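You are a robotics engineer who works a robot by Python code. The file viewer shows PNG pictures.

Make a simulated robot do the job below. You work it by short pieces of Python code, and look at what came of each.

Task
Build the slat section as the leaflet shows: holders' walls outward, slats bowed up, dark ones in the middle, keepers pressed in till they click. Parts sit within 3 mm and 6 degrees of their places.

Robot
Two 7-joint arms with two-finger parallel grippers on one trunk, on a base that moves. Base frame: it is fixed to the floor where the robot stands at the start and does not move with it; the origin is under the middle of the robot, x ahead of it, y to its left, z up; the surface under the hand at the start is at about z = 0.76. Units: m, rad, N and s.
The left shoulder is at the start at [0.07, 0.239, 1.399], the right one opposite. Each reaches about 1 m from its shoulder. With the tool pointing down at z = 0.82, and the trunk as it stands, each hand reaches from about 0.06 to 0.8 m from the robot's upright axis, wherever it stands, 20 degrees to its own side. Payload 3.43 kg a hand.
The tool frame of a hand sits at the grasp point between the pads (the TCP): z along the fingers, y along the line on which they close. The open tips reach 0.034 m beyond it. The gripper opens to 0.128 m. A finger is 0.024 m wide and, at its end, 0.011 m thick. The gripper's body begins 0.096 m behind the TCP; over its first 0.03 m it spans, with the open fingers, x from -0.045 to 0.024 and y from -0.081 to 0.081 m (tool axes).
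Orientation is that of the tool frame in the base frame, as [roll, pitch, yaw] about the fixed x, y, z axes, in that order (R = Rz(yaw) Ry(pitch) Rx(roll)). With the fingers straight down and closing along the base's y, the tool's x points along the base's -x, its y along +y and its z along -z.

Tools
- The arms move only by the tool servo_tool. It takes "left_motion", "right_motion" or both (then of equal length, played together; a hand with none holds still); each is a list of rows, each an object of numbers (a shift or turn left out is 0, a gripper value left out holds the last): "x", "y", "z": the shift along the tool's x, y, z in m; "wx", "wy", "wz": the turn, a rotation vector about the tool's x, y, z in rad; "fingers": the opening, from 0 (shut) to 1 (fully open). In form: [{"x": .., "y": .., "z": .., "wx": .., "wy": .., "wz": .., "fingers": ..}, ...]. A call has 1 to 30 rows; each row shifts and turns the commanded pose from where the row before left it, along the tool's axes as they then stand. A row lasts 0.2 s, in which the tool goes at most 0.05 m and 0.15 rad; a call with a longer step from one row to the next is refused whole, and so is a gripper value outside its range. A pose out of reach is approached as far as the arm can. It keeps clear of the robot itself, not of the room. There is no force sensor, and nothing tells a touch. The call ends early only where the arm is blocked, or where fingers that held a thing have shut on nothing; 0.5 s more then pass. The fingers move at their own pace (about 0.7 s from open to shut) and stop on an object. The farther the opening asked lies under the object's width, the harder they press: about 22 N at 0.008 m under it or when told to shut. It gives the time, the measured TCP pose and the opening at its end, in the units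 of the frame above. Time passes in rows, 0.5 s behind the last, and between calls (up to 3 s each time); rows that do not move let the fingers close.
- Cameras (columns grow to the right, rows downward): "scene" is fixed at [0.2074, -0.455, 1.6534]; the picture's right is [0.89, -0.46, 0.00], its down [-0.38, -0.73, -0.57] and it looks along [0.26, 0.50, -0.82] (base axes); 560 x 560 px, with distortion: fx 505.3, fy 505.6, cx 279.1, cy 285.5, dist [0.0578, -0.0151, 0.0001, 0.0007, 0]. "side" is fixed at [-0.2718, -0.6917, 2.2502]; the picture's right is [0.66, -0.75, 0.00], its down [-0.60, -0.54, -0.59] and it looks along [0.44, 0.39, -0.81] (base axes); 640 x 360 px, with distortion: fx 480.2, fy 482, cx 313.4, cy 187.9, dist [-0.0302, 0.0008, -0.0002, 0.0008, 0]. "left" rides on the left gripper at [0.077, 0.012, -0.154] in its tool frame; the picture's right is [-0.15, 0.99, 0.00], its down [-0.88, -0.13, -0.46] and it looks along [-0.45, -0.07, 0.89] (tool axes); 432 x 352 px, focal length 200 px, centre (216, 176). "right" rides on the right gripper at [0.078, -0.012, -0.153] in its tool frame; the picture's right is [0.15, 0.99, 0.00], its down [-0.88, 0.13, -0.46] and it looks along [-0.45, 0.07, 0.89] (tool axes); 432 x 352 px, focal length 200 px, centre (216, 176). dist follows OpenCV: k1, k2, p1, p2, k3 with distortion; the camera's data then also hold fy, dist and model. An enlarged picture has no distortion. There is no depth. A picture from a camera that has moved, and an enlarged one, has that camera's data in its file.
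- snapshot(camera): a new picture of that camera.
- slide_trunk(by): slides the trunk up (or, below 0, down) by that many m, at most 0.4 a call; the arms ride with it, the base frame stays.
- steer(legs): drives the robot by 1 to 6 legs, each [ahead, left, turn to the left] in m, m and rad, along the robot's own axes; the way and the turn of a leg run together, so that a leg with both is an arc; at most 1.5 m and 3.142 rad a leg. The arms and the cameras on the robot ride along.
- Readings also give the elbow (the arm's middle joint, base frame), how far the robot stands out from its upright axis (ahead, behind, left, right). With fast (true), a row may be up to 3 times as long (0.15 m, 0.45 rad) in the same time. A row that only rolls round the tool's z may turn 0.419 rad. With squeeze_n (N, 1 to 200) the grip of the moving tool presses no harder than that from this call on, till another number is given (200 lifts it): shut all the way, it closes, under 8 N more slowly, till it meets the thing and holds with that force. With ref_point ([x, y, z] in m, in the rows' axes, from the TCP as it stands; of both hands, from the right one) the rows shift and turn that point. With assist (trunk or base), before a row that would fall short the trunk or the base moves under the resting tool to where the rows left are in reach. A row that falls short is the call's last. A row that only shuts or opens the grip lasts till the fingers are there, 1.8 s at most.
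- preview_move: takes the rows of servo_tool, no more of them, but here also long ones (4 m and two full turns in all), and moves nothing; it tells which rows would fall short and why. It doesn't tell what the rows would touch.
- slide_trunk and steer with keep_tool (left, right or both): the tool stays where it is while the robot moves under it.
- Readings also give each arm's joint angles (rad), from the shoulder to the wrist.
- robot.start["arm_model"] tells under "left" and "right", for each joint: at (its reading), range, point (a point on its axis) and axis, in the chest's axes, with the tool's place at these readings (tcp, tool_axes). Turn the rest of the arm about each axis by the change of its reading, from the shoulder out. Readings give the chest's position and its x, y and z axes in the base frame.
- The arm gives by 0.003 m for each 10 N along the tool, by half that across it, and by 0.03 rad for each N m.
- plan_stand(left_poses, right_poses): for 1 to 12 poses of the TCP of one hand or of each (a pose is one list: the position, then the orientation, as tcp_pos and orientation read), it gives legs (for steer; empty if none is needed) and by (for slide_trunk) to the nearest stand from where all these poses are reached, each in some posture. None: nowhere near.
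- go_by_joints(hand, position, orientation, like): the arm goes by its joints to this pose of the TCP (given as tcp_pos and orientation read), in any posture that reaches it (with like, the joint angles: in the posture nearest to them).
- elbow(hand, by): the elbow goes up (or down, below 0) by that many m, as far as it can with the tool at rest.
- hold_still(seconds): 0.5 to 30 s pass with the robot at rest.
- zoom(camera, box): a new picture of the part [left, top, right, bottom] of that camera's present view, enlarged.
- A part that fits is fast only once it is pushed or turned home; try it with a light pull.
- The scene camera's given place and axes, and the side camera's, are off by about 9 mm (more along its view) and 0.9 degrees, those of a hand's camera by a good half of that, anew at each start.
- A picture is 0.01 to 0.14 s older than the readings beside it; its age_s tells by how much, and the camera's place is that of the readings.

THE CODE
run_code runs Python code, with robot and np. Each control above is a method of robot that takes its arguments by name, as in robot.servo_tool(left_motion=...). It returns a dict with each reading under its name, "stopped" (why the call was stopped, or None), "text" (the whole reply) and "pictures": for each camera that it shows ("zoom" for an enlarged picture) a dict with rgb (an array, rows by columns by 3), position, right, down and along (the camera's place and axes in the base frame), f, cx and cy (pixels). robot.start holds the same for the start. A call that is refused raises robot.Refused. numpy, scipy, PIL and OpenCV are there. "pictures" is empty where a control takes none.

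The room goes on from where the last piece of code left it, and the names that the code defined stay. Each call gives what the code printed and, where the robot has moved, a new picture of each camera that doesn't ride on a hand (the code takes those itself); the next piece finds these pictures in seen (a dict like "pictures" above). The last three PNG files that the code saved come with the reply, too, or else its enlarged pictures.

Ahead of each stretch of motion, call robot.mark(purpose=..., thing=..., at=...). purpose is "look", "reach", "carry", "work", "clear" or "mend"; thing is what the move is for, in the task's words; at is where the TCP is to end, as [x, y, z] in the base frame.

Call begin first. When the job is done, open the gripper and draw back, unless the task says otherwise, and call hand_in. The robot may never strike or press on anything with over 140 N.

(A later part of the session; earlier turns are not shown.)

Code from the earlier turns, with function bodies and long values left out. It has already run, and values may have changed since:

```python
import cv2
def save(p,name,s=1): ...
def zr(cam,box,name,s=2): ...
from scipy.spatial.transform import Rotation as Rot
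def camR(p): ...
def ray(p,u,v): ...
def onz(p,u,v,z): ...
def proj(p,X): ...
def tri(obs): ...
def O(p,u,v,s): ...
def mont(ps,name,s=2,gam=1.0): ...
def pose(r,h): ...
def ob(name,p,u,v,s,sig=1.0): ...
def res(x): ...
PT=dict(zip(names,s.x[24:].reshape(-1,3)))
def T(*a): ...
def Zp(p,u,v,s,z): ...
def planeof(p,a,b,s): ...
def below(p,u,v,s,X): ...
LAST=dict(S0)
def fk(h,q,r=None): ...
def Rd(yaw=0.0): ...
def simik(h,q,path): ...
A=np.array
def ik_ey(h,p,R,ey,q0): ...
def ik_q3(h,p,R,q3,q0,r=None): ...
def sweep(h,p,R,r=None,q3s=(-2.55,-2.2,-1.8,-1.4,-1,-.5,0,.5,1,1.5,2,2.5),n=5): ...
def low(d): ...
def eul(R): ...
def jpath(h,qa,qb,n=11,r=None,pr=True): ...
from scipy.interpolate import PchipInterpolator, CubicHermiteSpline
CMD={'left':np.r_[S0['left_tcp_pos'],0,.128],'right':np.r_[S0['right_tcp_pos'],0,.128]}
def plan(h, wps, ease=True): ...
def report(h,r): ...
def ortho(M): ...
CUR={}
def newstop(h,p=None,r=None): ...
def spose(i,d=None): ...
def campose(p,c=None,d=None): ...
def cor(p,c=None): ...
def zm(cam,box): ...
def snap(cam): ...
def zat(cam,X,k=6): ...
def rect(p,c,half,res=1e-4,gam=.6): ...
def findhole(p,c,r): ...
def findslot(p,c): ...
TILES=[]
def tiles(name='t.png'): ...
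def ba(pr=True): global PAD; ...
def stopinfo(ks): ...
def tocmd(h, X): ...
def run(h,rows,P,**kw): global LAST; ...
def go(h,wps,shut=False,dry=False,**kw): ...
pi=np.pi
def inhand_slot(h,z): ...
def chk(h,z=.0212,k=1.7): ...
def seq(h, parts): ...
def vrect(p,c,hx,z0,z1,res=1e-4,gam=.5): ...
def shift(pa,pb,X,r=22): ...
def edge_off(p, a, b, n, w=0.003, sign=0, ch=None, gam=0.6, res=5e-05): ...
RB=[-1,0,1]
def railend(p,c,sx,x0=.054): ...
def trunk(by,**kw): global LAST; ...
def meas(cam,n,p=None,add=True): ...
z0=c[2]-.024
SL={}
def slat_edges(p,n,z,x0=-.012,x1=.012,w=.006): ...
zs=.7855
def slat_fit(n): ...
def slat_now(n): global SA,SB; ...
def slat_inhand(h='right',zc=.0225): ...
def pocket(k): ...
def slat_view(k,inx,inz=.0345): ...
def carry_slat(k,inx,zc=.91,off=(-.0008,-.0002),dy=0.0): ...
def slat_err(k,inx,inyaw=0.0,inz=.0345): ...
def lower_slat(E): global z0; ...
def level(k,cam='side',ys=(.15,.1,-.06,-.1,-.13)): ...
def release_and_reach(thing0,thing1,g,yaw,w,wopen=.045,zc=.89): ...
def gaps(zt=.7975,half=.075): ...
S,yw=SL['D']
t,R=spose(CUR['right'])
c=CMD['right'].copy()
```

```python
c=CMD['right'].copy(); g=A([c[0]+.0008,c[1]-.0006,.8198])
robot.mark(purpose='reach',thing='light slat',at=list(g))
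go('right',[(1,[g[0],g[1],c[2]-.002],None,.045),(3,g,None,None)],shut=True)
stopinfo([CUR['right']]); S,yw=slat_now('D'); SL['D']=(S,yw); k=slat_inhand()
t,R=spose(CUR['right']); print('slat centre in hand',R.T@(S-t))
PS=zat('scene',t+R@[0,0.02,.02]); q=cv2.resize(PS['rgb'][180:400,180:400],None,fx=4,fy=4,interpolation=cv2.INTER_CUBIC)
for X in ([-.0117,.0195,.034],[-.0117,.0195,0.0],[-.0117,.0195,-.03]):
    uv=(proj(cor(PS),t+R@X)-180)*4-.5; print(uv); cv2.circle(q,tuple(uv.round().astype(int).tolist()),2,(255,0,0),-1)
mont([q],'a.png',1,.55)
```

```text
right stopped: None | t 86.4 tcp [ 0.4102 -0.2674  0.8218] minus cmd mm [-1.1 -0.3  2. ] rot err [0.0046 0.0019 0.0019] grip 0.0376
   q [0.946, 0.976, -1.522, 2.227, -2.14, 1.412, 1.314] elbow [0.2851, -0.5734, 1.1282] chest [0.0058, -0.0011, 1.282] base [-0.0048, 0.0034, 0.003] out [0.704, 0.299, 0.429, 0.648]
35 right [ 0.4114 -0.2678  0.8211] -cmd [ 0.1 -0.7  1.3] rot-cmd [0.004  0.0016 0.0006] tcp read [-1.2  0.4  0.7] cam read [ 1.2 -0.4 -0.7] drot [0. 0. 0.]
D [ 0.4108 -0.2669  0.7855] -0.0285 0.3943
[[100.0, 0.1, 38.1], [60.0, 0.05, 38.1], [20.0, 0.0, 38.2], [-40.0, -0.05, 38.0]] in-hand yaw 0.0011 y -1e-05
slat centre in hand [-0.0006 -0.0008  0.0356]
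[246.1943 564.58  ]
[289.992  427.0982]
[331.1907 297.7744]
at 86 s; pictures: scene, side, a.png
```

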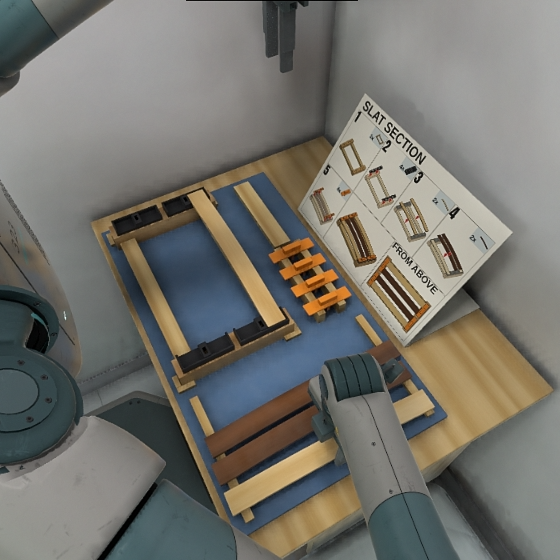

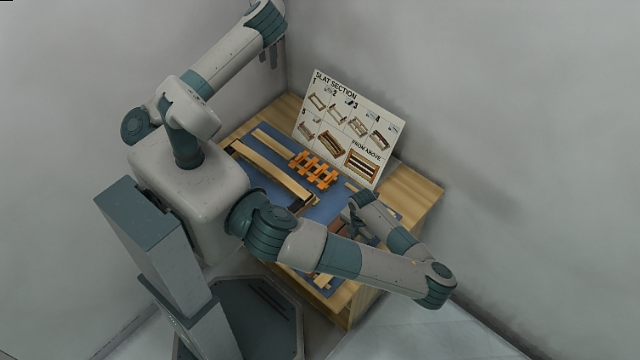

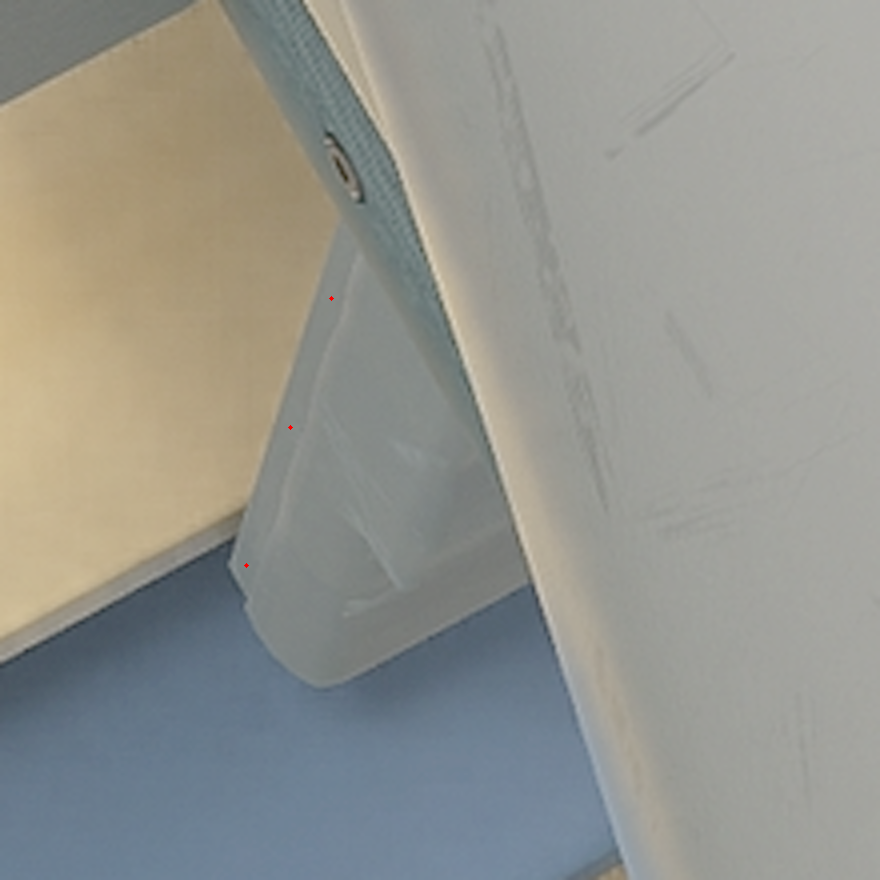

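```python
i=CUR['right']; ob((i,-1,1),PS,229+720,567+720,4,.7); ba(False); stopinfo([i]); t,R=spose(i); IH=R.T@(S-t); print(IH)
carry_slat(0,IH[0],off=(0,.0006),dy=.001)
slat_inhand(); stopinfo([CUR['right']]); ps=slat_view(0,IH[0],IH[2]); mont([snap('right')],'b.png',1.8,.7)
```

```text
rms 0.27 []
35 right [ 0.4107 -0.2675  0.821 ] -cmd [-0.6 -0.4  1.2] rot-cmd [0.004  0.0016 0.0006] tcp read [-0.5  0.1  0.8] cam read [ 1.9 -0.7 -0.6] drot [ 0.      0.0001 -0.0001]
[ 0.0001 -0.0005  0.0355]
right stopped: None | t 92.4 tcp [0.2587 0.1724 0.8761] minus cmd mm [-1.   0.9  0.1] rot err [-0.     -0.0006 -0.0028] grip 0.0376
   q [1.133, -0.227, -1.784, 1.981, -2.009, 1.648, 0.667] elbow [0.4428, -0.1116, 1.1031] chest [0.0056, 0.0013, 1.2838] base [-0.0048, 0.0034, 0.003] out [0.705, 0.299, 0.431, 0.31]
[[100.0, -0.82, 39.85], [60.0, -0.8, 39.8], [20.0, -0.77, 39.65], [-40.0, -0.75, 39.5]] in-hand yaw -0.0005 y -0.00077
36 right [0.2597 0.1728 0.876 ] -cmd [ 0.   1.3 -0. ] rot-cmd [ 0.0001 -0.0015 -0.002 ] tcp read [-1.  -0.4  0.1] cam read [ 1.   0.4 -0.1] drot [0. 0. 0.]
end by readings [0.26   0.37   0.8405] off target mm [ 0.5  0.6 15. ]
end by readings [ 0.2596 -0.024   0.8404] off target mm [-0.3  0.8 15. ]
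at 92 s; pictures: scene, side, a.png, b.png
```

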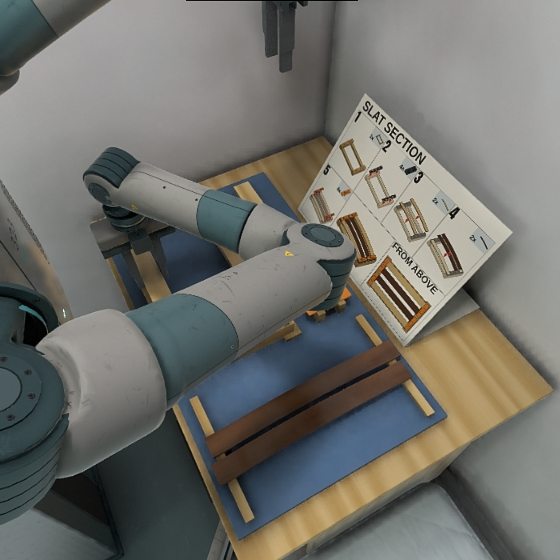

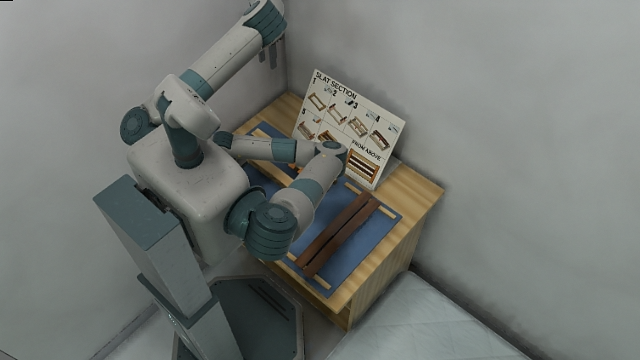

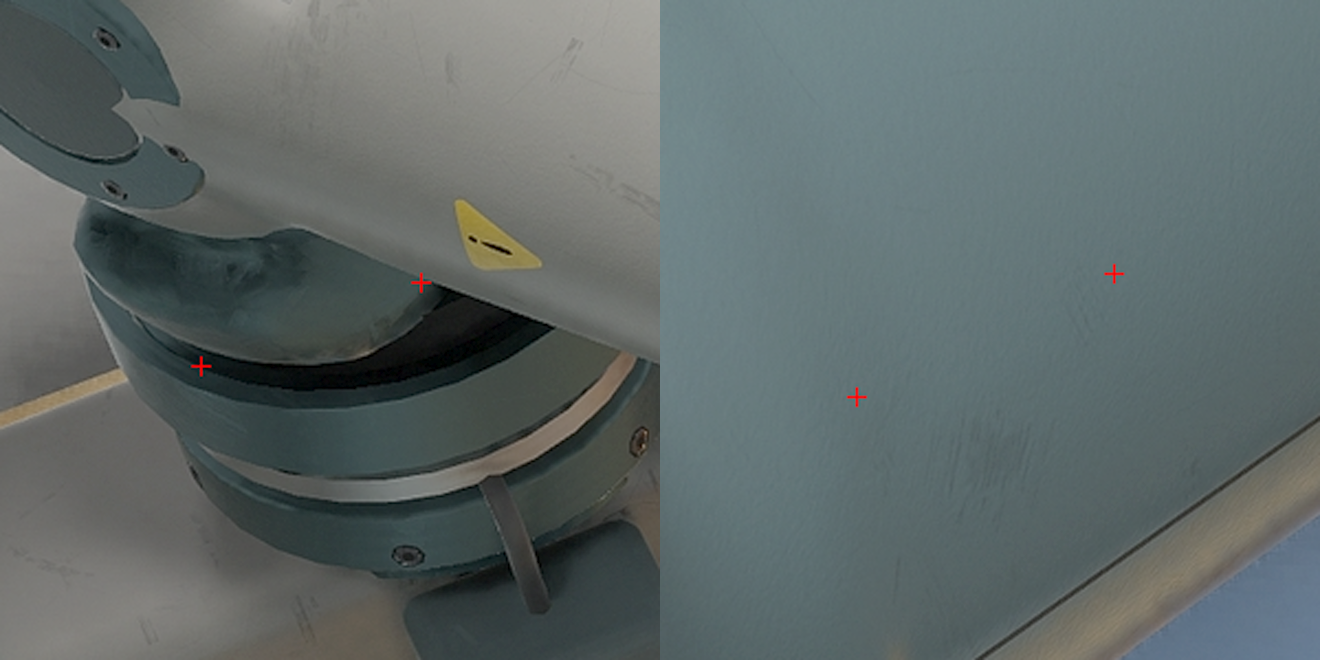

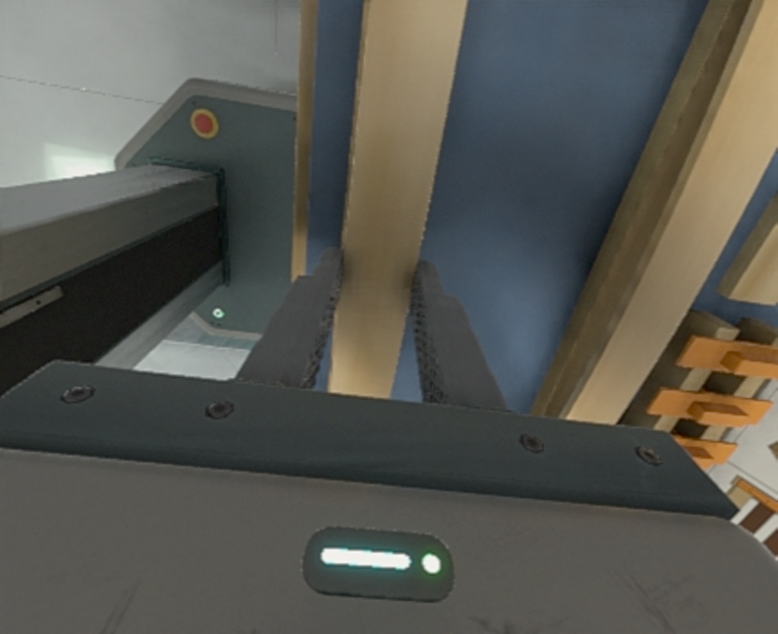

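```python
def xcheck(inz):
    t,R=spose(CUR['right']); o=[]
    for n in ('K1b','K2d'):
        X=A([.515,PT[n][1],PT[n][2]]); p=zat('right',X,5); o.append(edge_off(p,X-[.011,0,0],X+[.003,0,0],[0,1,0],.003,ch=[1,0,-1]))
    X=A([PT['mNR'][0],.25,PT['mNR'][2]]); p=zat('right',X,4); m=edge_off(p,X-[0,.03,0],X+[0,.03,0],[1,0,0],.004,ch=RB)
    p=zat('scene',t+R@[0,0,.03]); z=inz-.012
    s=edge_off(p,t+R@[-.02,.019,z],t+R@[-.04,.019,z+.0007],R[:,1],.003,ch=RB)
    print('keeper edges dy',np.round(o,4).tolist(),'mat edge dx',np.round(m,4),'scene slat edge dx',np.round(s,4))
    q=cv2.resize(p['rgb'][170:390,170:390],None,fx=3,fy=3,interpolation=cv2.INTER_CUBIC)
    for X in ([-.0117,-.0195,.034],[-.0117,.0195,.034]):
        uv=(proj(cor(p),t+R@X)-170)*3-.5; print(uv); cv2.circle(q,tuple(uv.round().astype(int).tolist()),2,(255,0,0),-1)
    mont([q],'a.png',1,.6); return p
PS=xcheck(IH[2])
```

```text
keeper edges dy [[0.0013, 0.0103], [0.0013, 0.0098]] mat edge dx [-0.0013  0.0119] scene slat edge dx [-0.0002  0.012 ]
[196.9165 498.1546]
[535.5421 356.0355]
at 92 s; pictures: a.png
```

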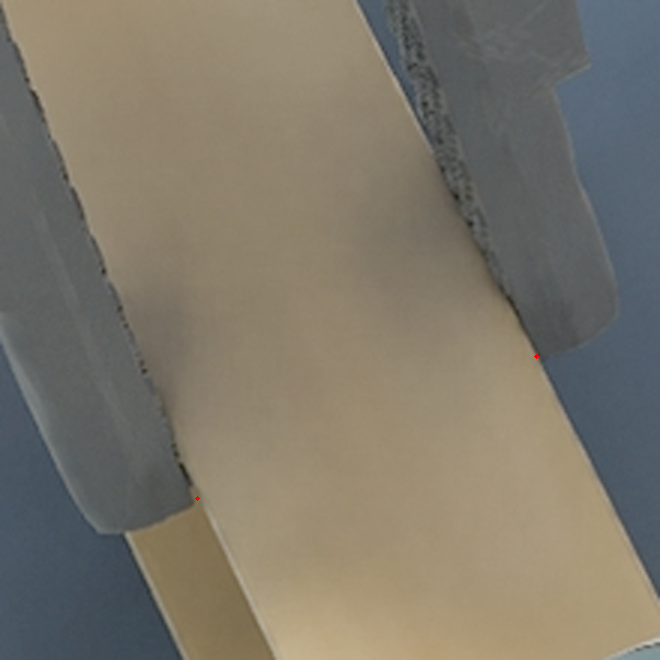

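```python
lower_slat(A([[-.0001,0,.015],[-.0001,0,.015]]))
E2=slat_err(0,IH[0],0,IH[2]); level(0,'scene',(.05,.02,-.04,-.06,-.08)); level(0,'right',(.11,.08,.04,-.04,-.06))
t,R=spose(CUR['right']); mont([zat('scene',t+R@[0,0,.03],3)],'a.png',1,.7)
for n in 'CB': SL[n]=slat_now(n)
```

```text
right stopped: None | t 94.1 tcp [0.259  0.1718 0.8593] minus cmd mm [-0.8  0.3  1.5] rot err [-0.     -0.0006 -0.0028] grip 0.0376
   q [1.112, -0.222, -1.815, 1.958, -2.039, 1.625, 0.653] elbow [0.4371, -0.1136, 1.0968] chest [0.0056, 0.0013, 1.2838] base [-0.0048, 0.0034, 0.003] out [0.705, 0.299, 0.431, 0.31]
ends off target mm [[-0.0, -0.2, -1.9], [-0.8, -0.0, -1.9]]
scene [(0.05, -0.2, 0.011), (0.02, -0.3, 0.008), (-0.04, -0.4, 0.012), (-0.06, -0.9, 0.0), (-0.08, 2.9, 0.0)]
right [(0.11, -0.2, 0.021), (0.08, -0.2, 0.017), (0.04, -0.3, 0.018), (-0.04, -0.4, 0.017), (-0.06, -0.5, 0.019)]
C [ 0.4112 -0.2091  0.7855] 0.0106 0.3941
B [ 0.419  -0.1627  0.7855] 0.0107 0.394
at 94 s; pictures: scene, side, a.png
```

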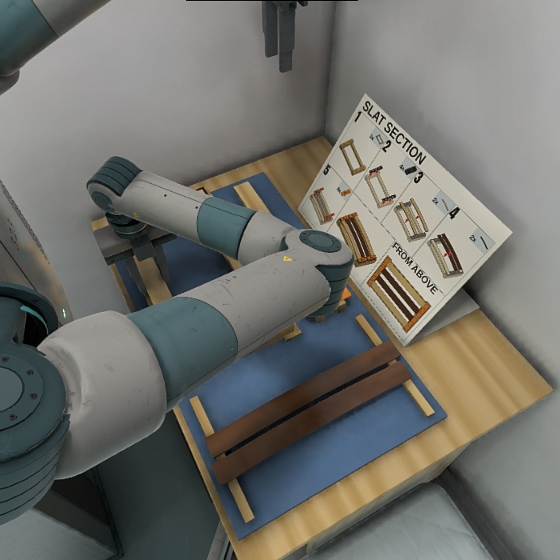

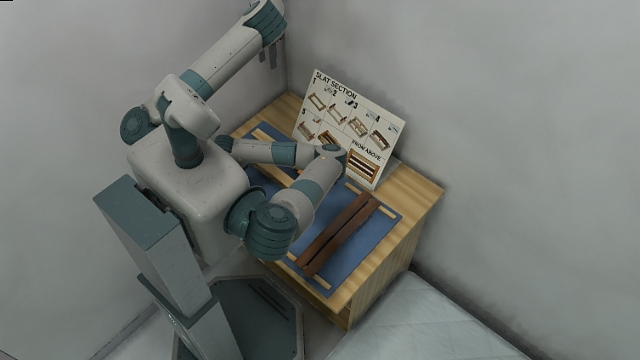

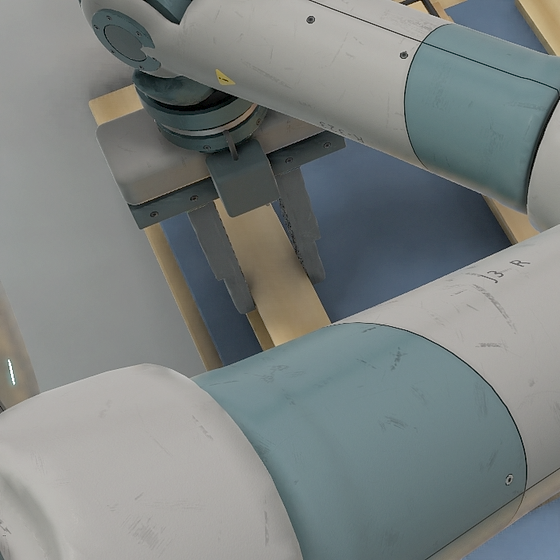

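```python
def Rt(yaw,ph): return Rd(yaw)@Rot.from_rotvec([ph,0,0]).as_matrix()
TILT=0.0
def plan6(h,wps):
    ks=[0];V=[np.r_[CMD[h],TILT]]
    for n,p,yaw,w,ph in wps: ks.append(ks[-1]+n); V.append(np.r_[p,yaw,w,ph])
    V=A(V);d=PchipInterpolator(ks,V).derivative()(ks); d[0]=.5*(V[1]-V[0])/ks[1]; d[-1]=.3*(V[-1]-V[-2])/(ks[-1]-ks[-2])
    return CubicHermiteSpline(ks,V,d)(np.arange(ks[-1]+1))
def rows6(P):
    rows=[]; chg=np.ptp(P[:,4])>1e-6
    for a,b in zip(P[:-1],P[1:]):
        Ra=Rt(a[3],a[5]); s=Ra.T@(b[:3]-a[:3]); w=Rot.from_matrix(Ra.T@Rt(b[3],b[5])).as_rotvec(); assert np.linalg.norm(w)<=.15,np.linalg.norm(w)
        r=dict(zip(('x','y','z','wx','wy','wz'),map(float,np.r_[s,w])))
        if chg: r['fingers']=float(b[4]/.128)
        rows.append(r)
    return rows
S,yw=SL['C']; YW=-pi+yw; WC=.048; PH=np.radians(24); ZT=.7978
def tcpQ(u,d,ph): return A([S[0],S[1]+.019-u,ZT-d])-Rt(YW,ph)@[0,-WC/2,.034]
c=CMD['right'].copy()
robot.mark(purpose='clear',thing='light slat',at=[c[0],c[1],.882])
run('right',*seq('right',[[(1,[c[0],c[1],z0],None,None)],WC,[(2,[c[0],c[1],.882],None,None)]]))
g=tcpQ(-.0015,-.005,PH); f=lambda s:c[:2]+(g[:2]-c[:2])*s
P=plan6('right',[(7,[*f(.48),.90],c[3]+.48*(YW-c[3]),WC,.15),(8,[*f(1),.862],YW,WC,PH),(4,g,YW,WC,PH)])
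robot.mark(purpose='reach',thing='dark slat',at=[S[0],S[1]-.013,.82])
run('right',rows6(P),P[:,:5]); TILT=PH
t,R=spose(CUR['right']); Q=t+R@[0,-LAST['right_grip_width']/2,.034]; print('Q: u,d',(S[1]+.019-Q[1])*1e3,(ZT-Q[2])*1e3)
def dark_edges():
    o=[]
    for n in 'BC':
        c,yw=SL[n]; ex=A([np.cos(yw),np.sin(yw),0]); ey=A([-ex[1],ex[0],0]); c=A([c[0],c[1],ZT-.0007])+.04*ex; p=zat('right',c,4)
        o.append([round(1e3*edge_off(p,c+s*.019*ey-.008*ex,c+s*.019*ey+.008*ex,ey,.004,ch=[-s,0,s*.5])[0],2) for s in (1,-1)])
    print('edge dy B,C',o)
dark_edges(); mont([zat('right',Q,3)],'a.png',1.6,.6)
a,b=pocket(0); mont([zat('scene',a)['rgb'][130:430,130:430],zat('scene',b)['rgb'][130:430,130:430]],'c.png',2,.6)
```

```text
right stopped: None | t 95.6 tcp [0.2587 0.1728 0.8827] minus cmd mm [-1.1  1.3  0.7] rot err [-0.002   0.0006 -0.0008] grip 0.0476
   q [1.14, -0.23, -1.775, 1.986, -1.997, 1.655, 0.672] elbow [0.4427, -0.1102, 1.1041] chest [0.0055, 0.0013, 1.2838] base [-0.0048, 0.0034, 0.003] out [0.705, 0.299, 0.431, 0.31]
right stopped: None | t 100.6 tcp [ 0.4094 -0.2242  0.8244] minus cmd mm [-2.2  0.1  0.3] rot err [0.4205 0.0109 0.0011] grip 0.0476
   q [0.794, 1.075, -1.37, 2.171, -1.93, 1.011, 1.023] elbow [0.2416, -0.6018, 1.1247] chest [0.0048, -0.0009, 1.2814] base [-0.0048, 0.0034, 0.003] out [0.705, 0.299, 0.429, 0.677]
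Q: u,d -0.7488142554174793 -5.026221893654537
edge dy B,C [[0.65, 0.7], [0.75, 0.9]]
at 101 s; pictures: scene, side, a.png, c.png
```

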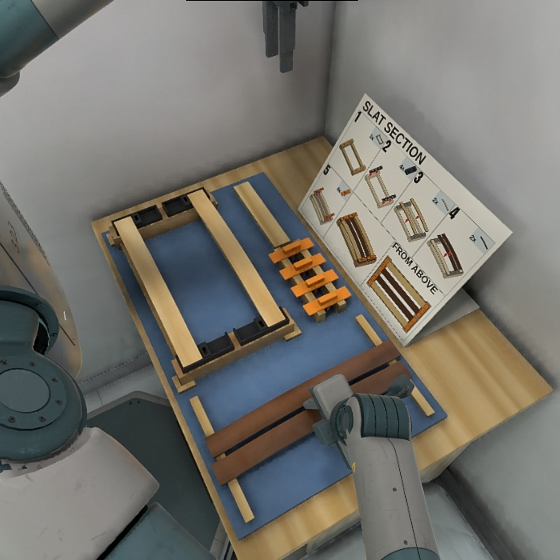

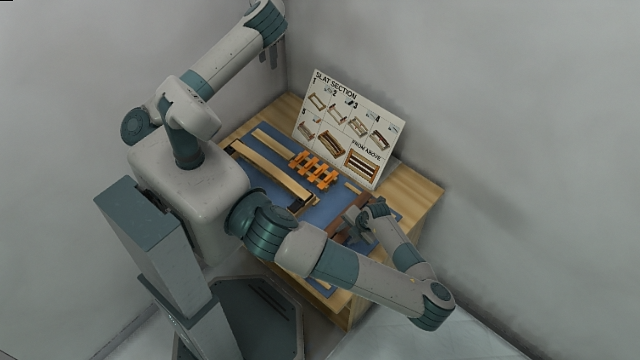

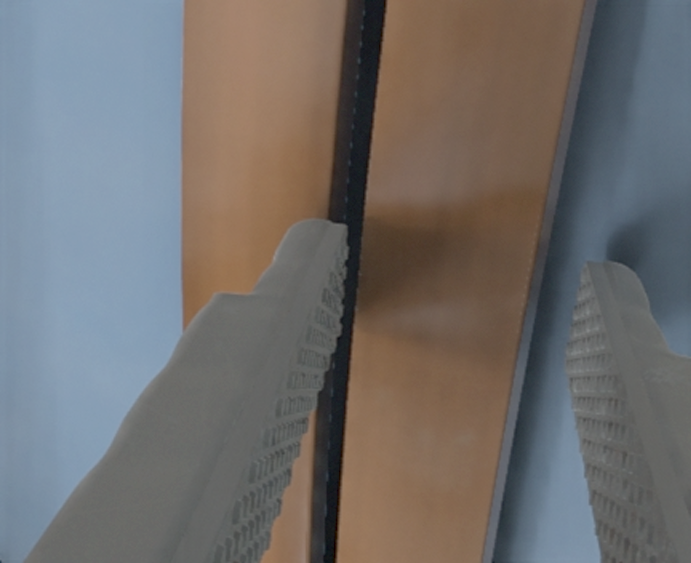

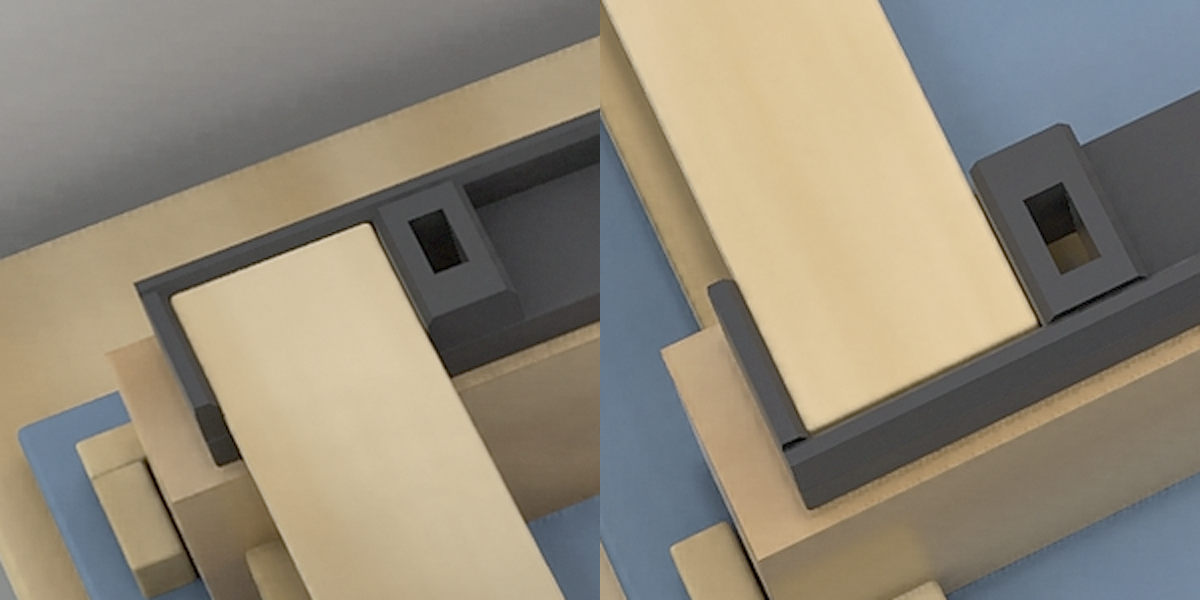

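```python
p=zat('right',Q+[.012,0,0],6); q=cv2.resize(p['rgb'],None,fx=2,fy=2,interpolation=cv2.INTER_CUBIC)
w2=LAST['right_grip_width']/2
def dot(q,p,X,s,col=(255,0,0)):
    uv=proj(cor(p),X)*s-.5; cv2.circle(q,tuple(uv.round().astype(int).tolist()),2,col,-1); return uv
print(dot(q,p,t+R@[.0117,-w2-.0007,.034],2))
for x in (-.005,.005,.015,.025):
    dot(q,p,[S[0]+x,S[1]+.019+x*yw,ZT],2,(0,255,0)); dot(q,p,[S[0]+x,SL['B'][0][1]-.019+(x-.008)*yw,ZT],2,(0,255,255))
mont([q],'a.png',1,.6); stopinfo([CUR['right']])
```

```text
[423.7675 355.5409]
39 right [ 0.411  -0.2249  0.8242] -cmd [-0.6 -0.6  0.1] rot-cmd [ 0.4202  0.0104 -0.0001] tcp read [-1.6  0.7  0.2] cam read [ 1.6 -0.7 -0.2] drot [0. 0. 0.]
at 101 s; pictures: a.png
```

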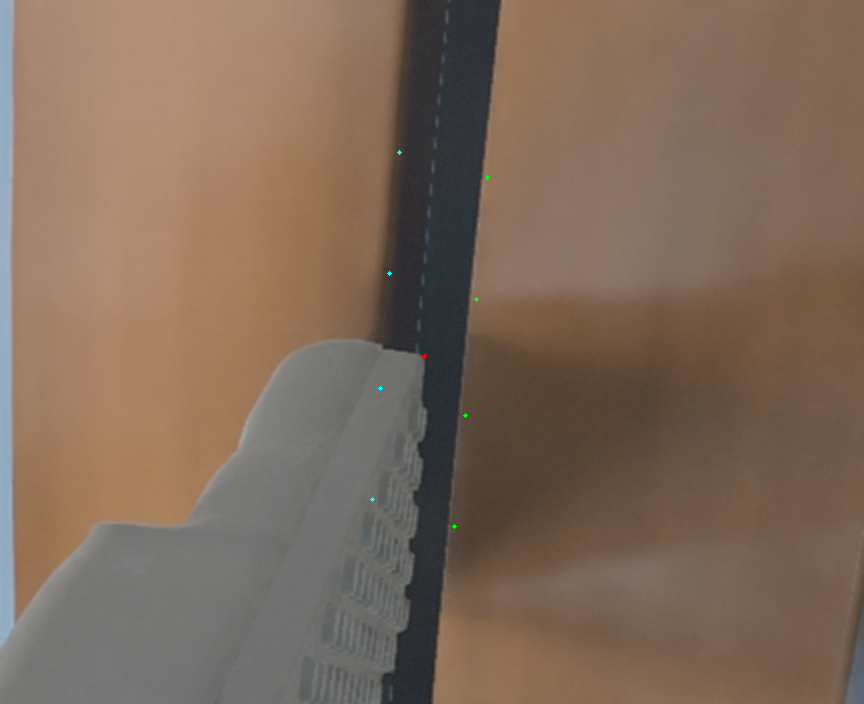

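```python
P=plan6('right',[(1,tcpQ(-.0026,-.003,PH),YW,WC,PH),(2,tcpQ(-.0024,.0019,PH),YW,WC,PH),(3,tcpQ(.007,.0045,PH*.93),YW,WC,PH*.93),(3,tcpQ(.0105,.008,PH*.45),YW,WC,PH*.45),(3,tcpQ(.0105,.012,0),YW,WC,0)])
run('right',rows6(P),P[:,:5]); TILT=0.0
im=gaps(); mont([im],'a.png',1)
t,R=spose(CUR['right']); ok=abs(t[2]-CMD['right'][2])<.003; print(ok)
if ok:
    run('right',*seq('right',[0.0])); t,R=spose(CUR['right']); k=slat_inhand()
    SL['C']=(A([S[0],t[1],zs]),yw); SL['C']=slat_now('C'); SL['C']=slat_now('C'); SL['B']=slat_now('B')
def finger_view():
    t,R=spose(CUR['right'])
    PS=zat('scene',t+R@[0,0.02,.02]); q=cv2.resize(PS['rgb'][200:360,200:360],None,fx=4,fy=4,interpolation=cv2.INTER_CUBIC)
    uv=(proj(cor(PS),t+R@[-.0117,.0195,.034])-200)*4-.5; print(uv); cv2.circle(q,tuple(uv.round().astype(int).tolist()),2,(255,0,0),-1); mont([q],'b.png',1,.55); return PS
PS=finger_view()
```

```text
right stopped: None | t 103.4 tcp [ 0.4107 -0.2251  0.8206] minus cmd mm [-0.8 -0.5  0.8] rot err [ 0.0036 -0.002  -0.0016] grip 0.0476
   q [0.895, 0.869, -1.464, 2.227, -2.169, 1.503, 1.344] elbow [0.3054, -0.5435, 1.1003] chest [0.0061, -0.0007, 1.2841] base [-0.0048, 0.0034, 0.003] out [0.705, 0.299, 0.429, 0.619]
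edges in tool y (mm): [(-43.4, 9), (-42.6, 6), (-41.5, 9), (-22.0, 17), (15.9, 12), (16.6, 10), (74.5, 5)]
True
right stopped: None | t 103.9 tcp [ 0.4106 -0.2255  0.8208] minus cmd mm [-0.9 -0.9  1. ] rot err [ 0.0056 -0.0019  0.0004] grip 0.0376
   q [0.895, 0.869, -1.464, 2.227, -2.168, 1.501, 1.344] elbow [0.3043, -0.5463, 1.0997] chest [0.0059, -0.0008, 1.2841] base [-0.0048, 0.0034, 0.003] out [0.705, 0.299, 0.429, 0.619]
[[100.0, -0.2, 38.1], [60.0, -0.13, 38.05], [20.0, -0.07, 38.25], [-40.0, -0.1, 37.4]] in-hand yaw -0.0007 y -0.0001
C [ 0.4117 -0.225   0.7855] 0.014 0.3942
C [ 0.4117 -0.225   0.7855] 0.014 0.3941
B [ 0.419  -0.1626  0.7855] 0.0106 0.394
[174.0185 480.9397]
at 104 s; pictures: scene, side, a.png, b.png
```

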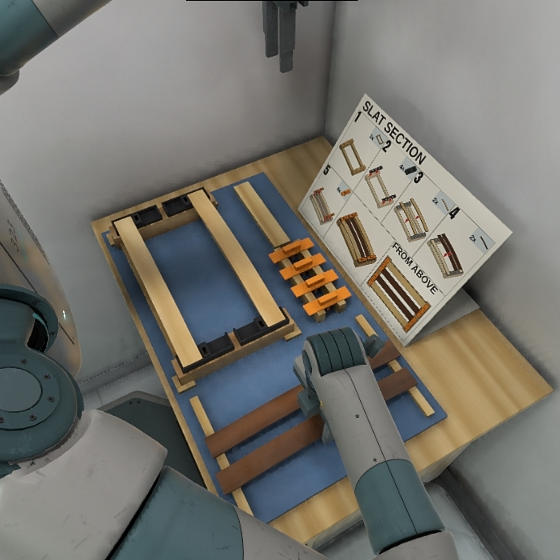

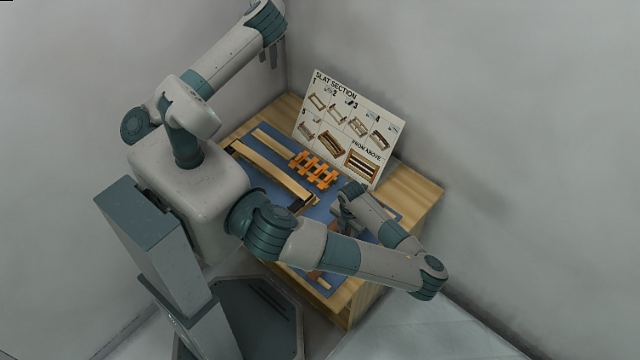

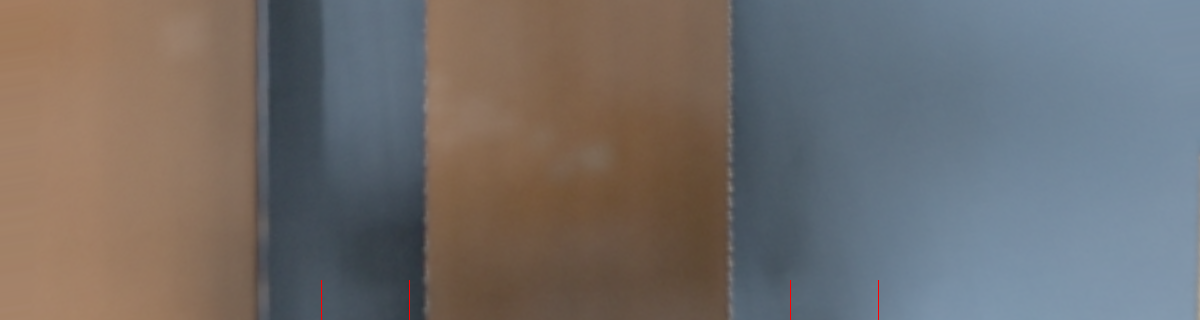

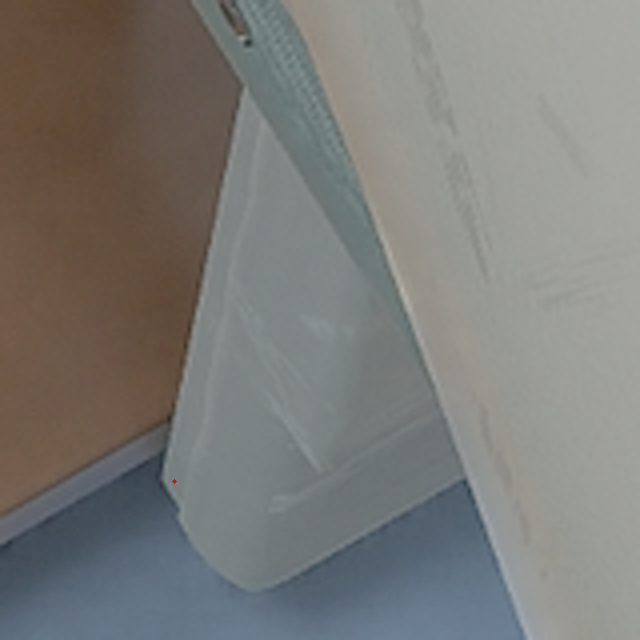

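```python
S,yw=SL['C']; i=CUR['right']; ob((i,-1,1),PS,162+800,478+800,4,.7); ba(False); stopinfo([i]); t,R=spose(i); IH=R.T@(S-t); print(IH)
carry_slat(1,IH[0],off=(0,.0006),dy=0.0)
slat_inhand(); stopinfo([CUR['right']]); E=slat_err(1,IH[0],0,IH[2]); PS=xcheck(IH[2])
```

```text
rms 0.27 []
41 right [ 0.4112 -0.2254  0.8208] -cmd [-0.3 -0.9  1. ] rot-cmd [ 0.0053 -0.0016  0.0002] tcp read [-0.6 -0.1 -0. ] cam read [ 1.5 -0.8 -0. ] drot [ 0.0001  0.0001 -0.    ]
[ 0.0004 -0.0002  0.0353]
right stopped: None | t 109.9 tcp [0.3135 0.1711 0.8779] minus cmd mm [-2.2 -0.1  1.9] rot err [-0.002   0.0004 -0.0038] grip 0.0376
   q [1.14, -0.162, -1.717, 1.901, -2.0, 1.646, 0.511] elbow [0.4462, -0.1383, 1.1083] chest [0.0053, 0.0008, 1.283] base [-0.0048, 0.0034, 0.003] out [0.705, 0.299, 0.431, 0.307]
[[100.0, -0.32, 38.15], [60.0, -0.2, 38.3], [20.0, -0.1, 38.3], [-40.0, 0.13, 38.25]] in-hand yaw -0.0032 y -1e-05
42 right [0.3149 0.1717 0.878 ] -cmd [-0.8  0.6  2. ] rot-cmd [-0.002  -0.0008 -0.0039] tcp read [-1.4 -0.6 -0.1] cam read [1.4 0.6 0.1] drot [0. 0. 0.]
ends off target mm [[0.2, -0.2, 16.9], [-1.8, 0.0, 17.8]]
keeper edges dy [[0.0009, 0.0094], [0.0006, 0.0095]] mat edge dx [-0.0027  0.0115] scene slat edge dx [0.0005 0.0093]
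[206.0863 492.6612]
[535.5917 355.5557]
at 110 s; pictures: scene, side, a.png
```

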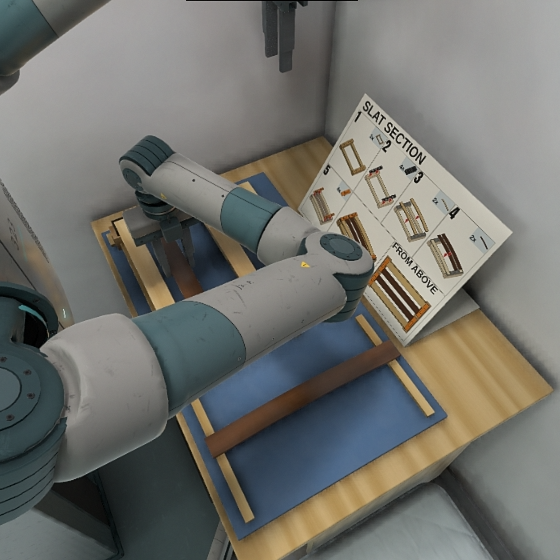

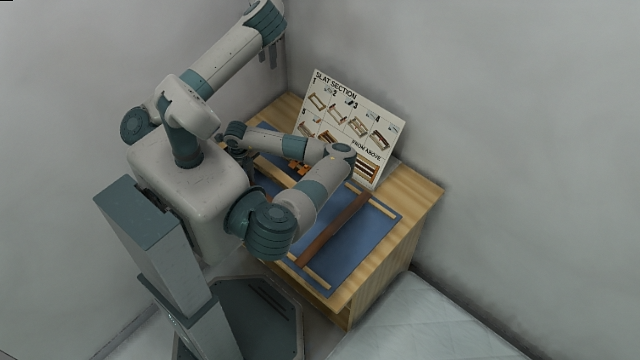

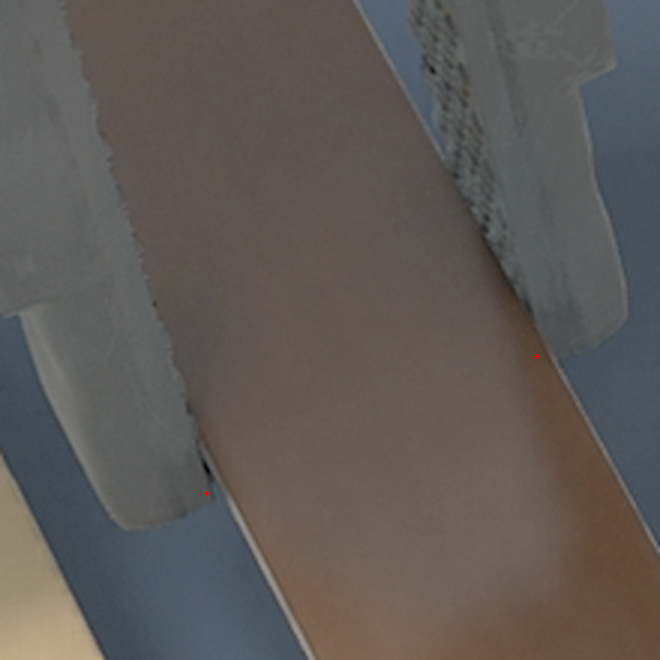

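```python
def versus(k,kn,inz,side=1):
    # held slat against the seated neighbour kn, both from the hand camera
    t,R=spose(CUR['right']); a,b=pocket(kn); m=(a+b)/2; ys=A([.11,.08,.04,-.04,-.06]); dn=[];dh=[]
    a2,b2=pocket(k); m2=(a2+b2)/2
    for y in ys:
        z=-.0017+.012*(1-(y/.167)**2); X=m+[side*.019,y,z]; dn.append(edge_off(zat('right',X,5),X-[0,.006,0],X+[0,.006,0],[1,0,0],.003,ch=[-side,0,side])[0])
        X=A([m2[0],m2[1]+y,(t+R@[y,0,inz-.012*(1-(y/.167)**2)])[2]]); p=zat('right',X,4)
        dh.append(np.mean([edge_off(p,X+[s*.019,-.006,0],X+[s*.019,.006,0],[1,0,0],.004,ch=[-s,0,s*.5])[0] for s in(1,-1)]))
    print('neighbour',(A(dn)*1e3).round(2),'held',(A(dh)*1e3).round(2))
versus(1,0,IH[2],-1)
lower_slat(A([[-.0004,-.0006,.0172],[-.0004,-.0006,.0172]]))
E2=slat_err(1,IH[0],-.004,IH[2]); versus(1,0,IH[2],-1); slat_inhand()
t,R=spose(CUR['right']); mont([snap('right')],'a.png',1.3,.7)
```

```text
neighbour [-1.4  -1.35 -1.4  -1.4  -1.45] held [-0.7  -0.75 -0.8  -0.83 -0.83]
right stopped: None | t 111.5 tcp [0.3152 0.1718 0.8586] minus cmd mm [-0.9  0.   3. ] rot err [-0.001   0.0016 -0.0038] grip 0.0376
   q [1.117, -0.159, -1.744, 1.874, -2.03, 1.618, 0.494] elbow [0.4419, -0.1408, 1.0914] chest [0.0051, 0.0009, 1.2831] base [-0.0048, 0.0034, 0.003] out [0.704, 0.299, 0.431, 0.307]
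ends off target mm [[0.2, 0.5, -2.5], [-0.1, 0.8, -2.1]]
neighbour [-0.45 -0.35 -0.4  -0.55 -0.55] held [0.2  0.15 0.1  0.07 0.07]
[[100.0, -0.27, 38.15], [60.0, -0.2, 38.3], [20.0, -0.1, 38.3], [-40.0, 0.1, 38.3]] in-hand yaw -0.0027 y -2e-05
at 112 s; pictures: scene, side, a.png
```

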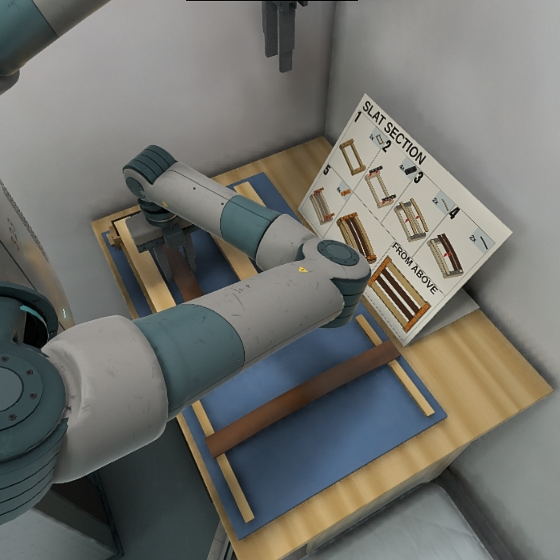

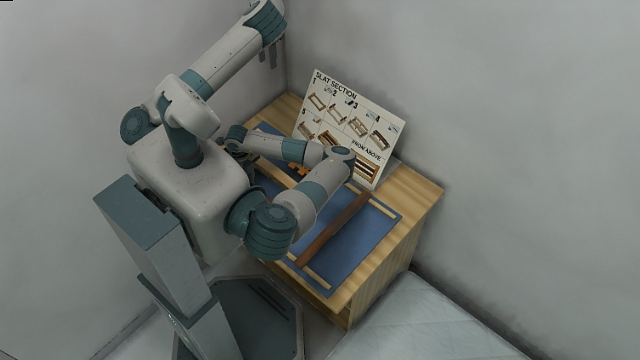

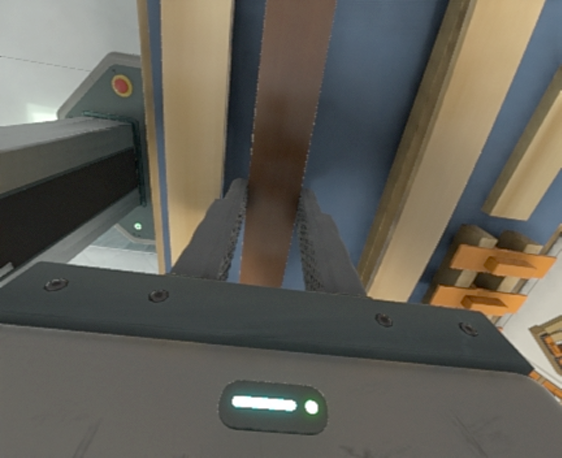

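```python
S,yw=SL['B']; c=CMD['right'].copy(); g=A([S[0]+.0003,S[1]+.0007,.8195]); yaw=-pi+yw; f=lambda s:c[:2]+(g[:2]-c[:2])*s
robot.mark(purpose='clear',thing='dark slat',at=[c[0],c[1],.882])
run('right',*seq('right',[[(1,[c[0],c[1],z0],None,None)],.043,[(2,[c[0],c[1],.882],None,None)]]))
robot.mark(purpose='reach',thing='dark slat',at=list(g))
go('right',[(7,[*f(.48),.895],c[3]+.5*(yaw-c[3]),.052),(8,[*f(.99),.87],yaw,None),(2,[*g[:2],.845],yaw,None),(3,g,yaw,None)],shut=True)
SL['B']=slat_now('B'); slat_inhand(); PS=finger_view(); meas('right','PR4_'); TILES.clear()
a,b=pocket(1); mont([zat('scene',a)['rgb'][130:430,130:430],zat('scene',b)['rgb'][130:430,130:430]],'c.png',2,.6)
```

```text
right stopped: None | t 113.1 tcp [0.3152 0.1718 0.8834] minus cmd mm [-0.9  0.   1.4] rot err [-0.002   0.0036 -0.0018] grip 0.0428
   q [1.147, -0.164, -1.709, 1.902, -1.988, 1.648, 0.511] elbow [0.4502, -0.1378, 1.1071] chest [0.0051, 0.0009, 1.283] base [-0.0048, 0.0034, 0.003] out [0.704, 0.299, 0.431, 0.307]
right stopped: None | t 119.0 tcp [ 0.4184 -0.1613  0.8199] minus cmd mm [-0.9  0.6  0.4] rot err [0.0046 0.003  0.0004] grip 0.0378
   q [0.909, 0.707, -1.47, 2.182, -2.171, 1.576, 1.436] elbow [0.3459, -0.4948, 1.0716] chest [0.0054, -0.001, 1.2841] base [-0.0048, 0.0034, 0.003] out [0.705, 0.299, 0.429, 0.565]
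B [ 0.4189 -0.162   0.7855] 0.0097 0.3941
[[100.0, 0.25, 38.3], [60.0, 0.15, 38.3], [20.0, 0.05, 38.4], [-40.0, -0.38, 37.55]] in-hand yaw 0.0044 y -0.00014
[176.113  473.4848]
right PR4_ [ 0.8 -0.2] [6.6, 14.6, 0.214]
at 119 s; pictures: scene, side, b.png, c.png
```

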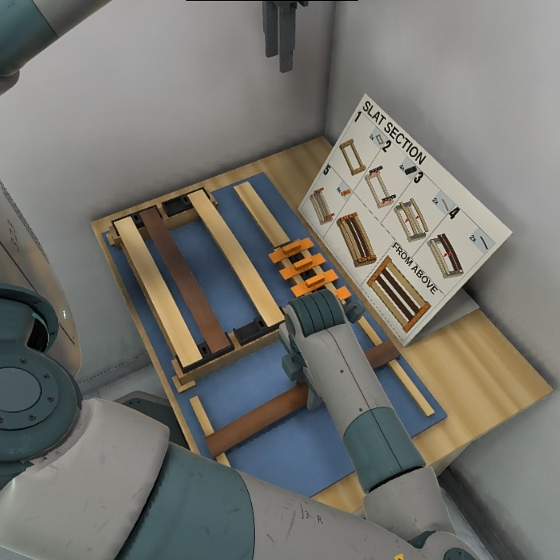

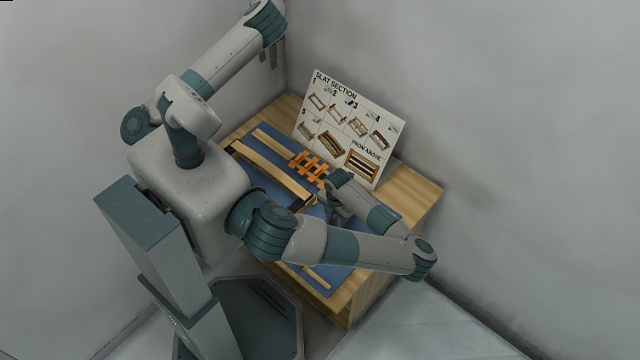

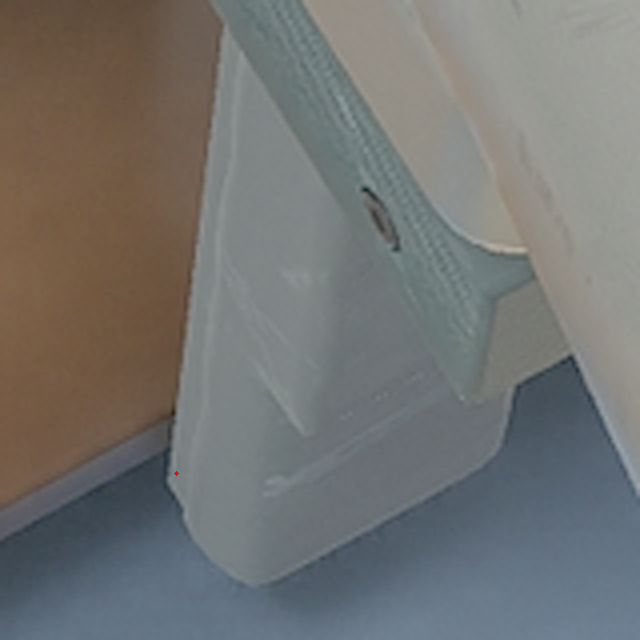

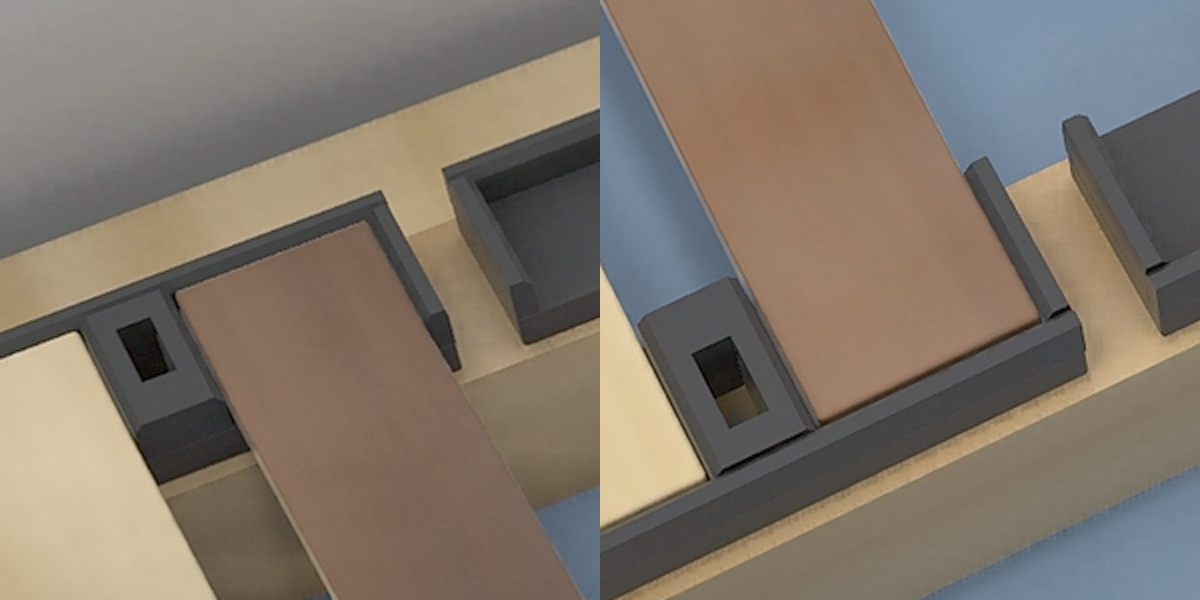

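```python
S,yw=SL['B']; i=CUR['right']; ob((i,-1,1),PS,167+800,478+800,4,.7); ba(False); stopinfo([i]); t,R=spose(i); IH=R.T@(S-t); print(IH)
carry_slat(2,IH[0],off=(0,.0003),dy=0.001)
slat_inhand(); stopinfo([CUR['right']]); E=slat_err(2,IH[0],0,IH[2]); PS=xcheck(IH[2]); versus(2,1,IH[2],-1)
```

```text
rms 0.27 []
45 right [ 0.4191 -0.1621  0.8199] -cmd [-0.2 -0.2  0.4] rot-cmd [0.0051 0.004  0.0002] tcp read [-0.7  0.8 -0. ] cam read [ 1.9 -1.  -0.1] drot [0.0001 0.0001 0.    ]
[-0.0001  0.0001  0.0344]
right stopped: None | t 125.2 tcp [0.3744 0.1712 0.8773] minus cmd mm [-1.4 -0.7  1.3] rot err [ 0.      0.0036 -0.0028] grip 0.0378
   q [1.175, -0.12, -1.681, 1.784, -1.969, 1.599, 0.353] elbow [0.4553, -0.1569, 1.1175] chest [0.0054, 0.0011, 1.2839] base [-0.0048, 0.0034, 0.003] out [0.705, 0.299, 0.431, 0.305]
[[100.0, 0.22, 38.35], [60.0, 0.15, 38.4], [20.0, 0.07, 38.45], [-40.0, 0.0, 38.4]] in-hand yaw 0.0016 y 6e-05
46 right [0.375  0.1719 0.8769] -cmd [-0.8  0.1  0.9] rot-cmd [-0.0006  0.0029 -0.0024] tcp read [-0.6 -0.7  0.4] cam read [ 0.6  0.7 -0.4] drot [0. 0. 0.]
ends off target mm [[-0.4, -0.1, 17.0], [-1.4, -0.4, 17.3]]
keeper edges dy [[0.0002, 0.0105], [-0.0001, 0.0123]] mat edge dx [0.0021 0.0001] scene slat edge dx [-0.0004  0.0085]
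[206.3063 483.8871]
[525.4704 351.2166]
neighbour [-0.25 -0.15 -0.2  -0.15 -0.15] held [-0.45 -0.55 -0.68 -0.93 -0.98]
at 125 s; pictures: scene, side, a.png
```

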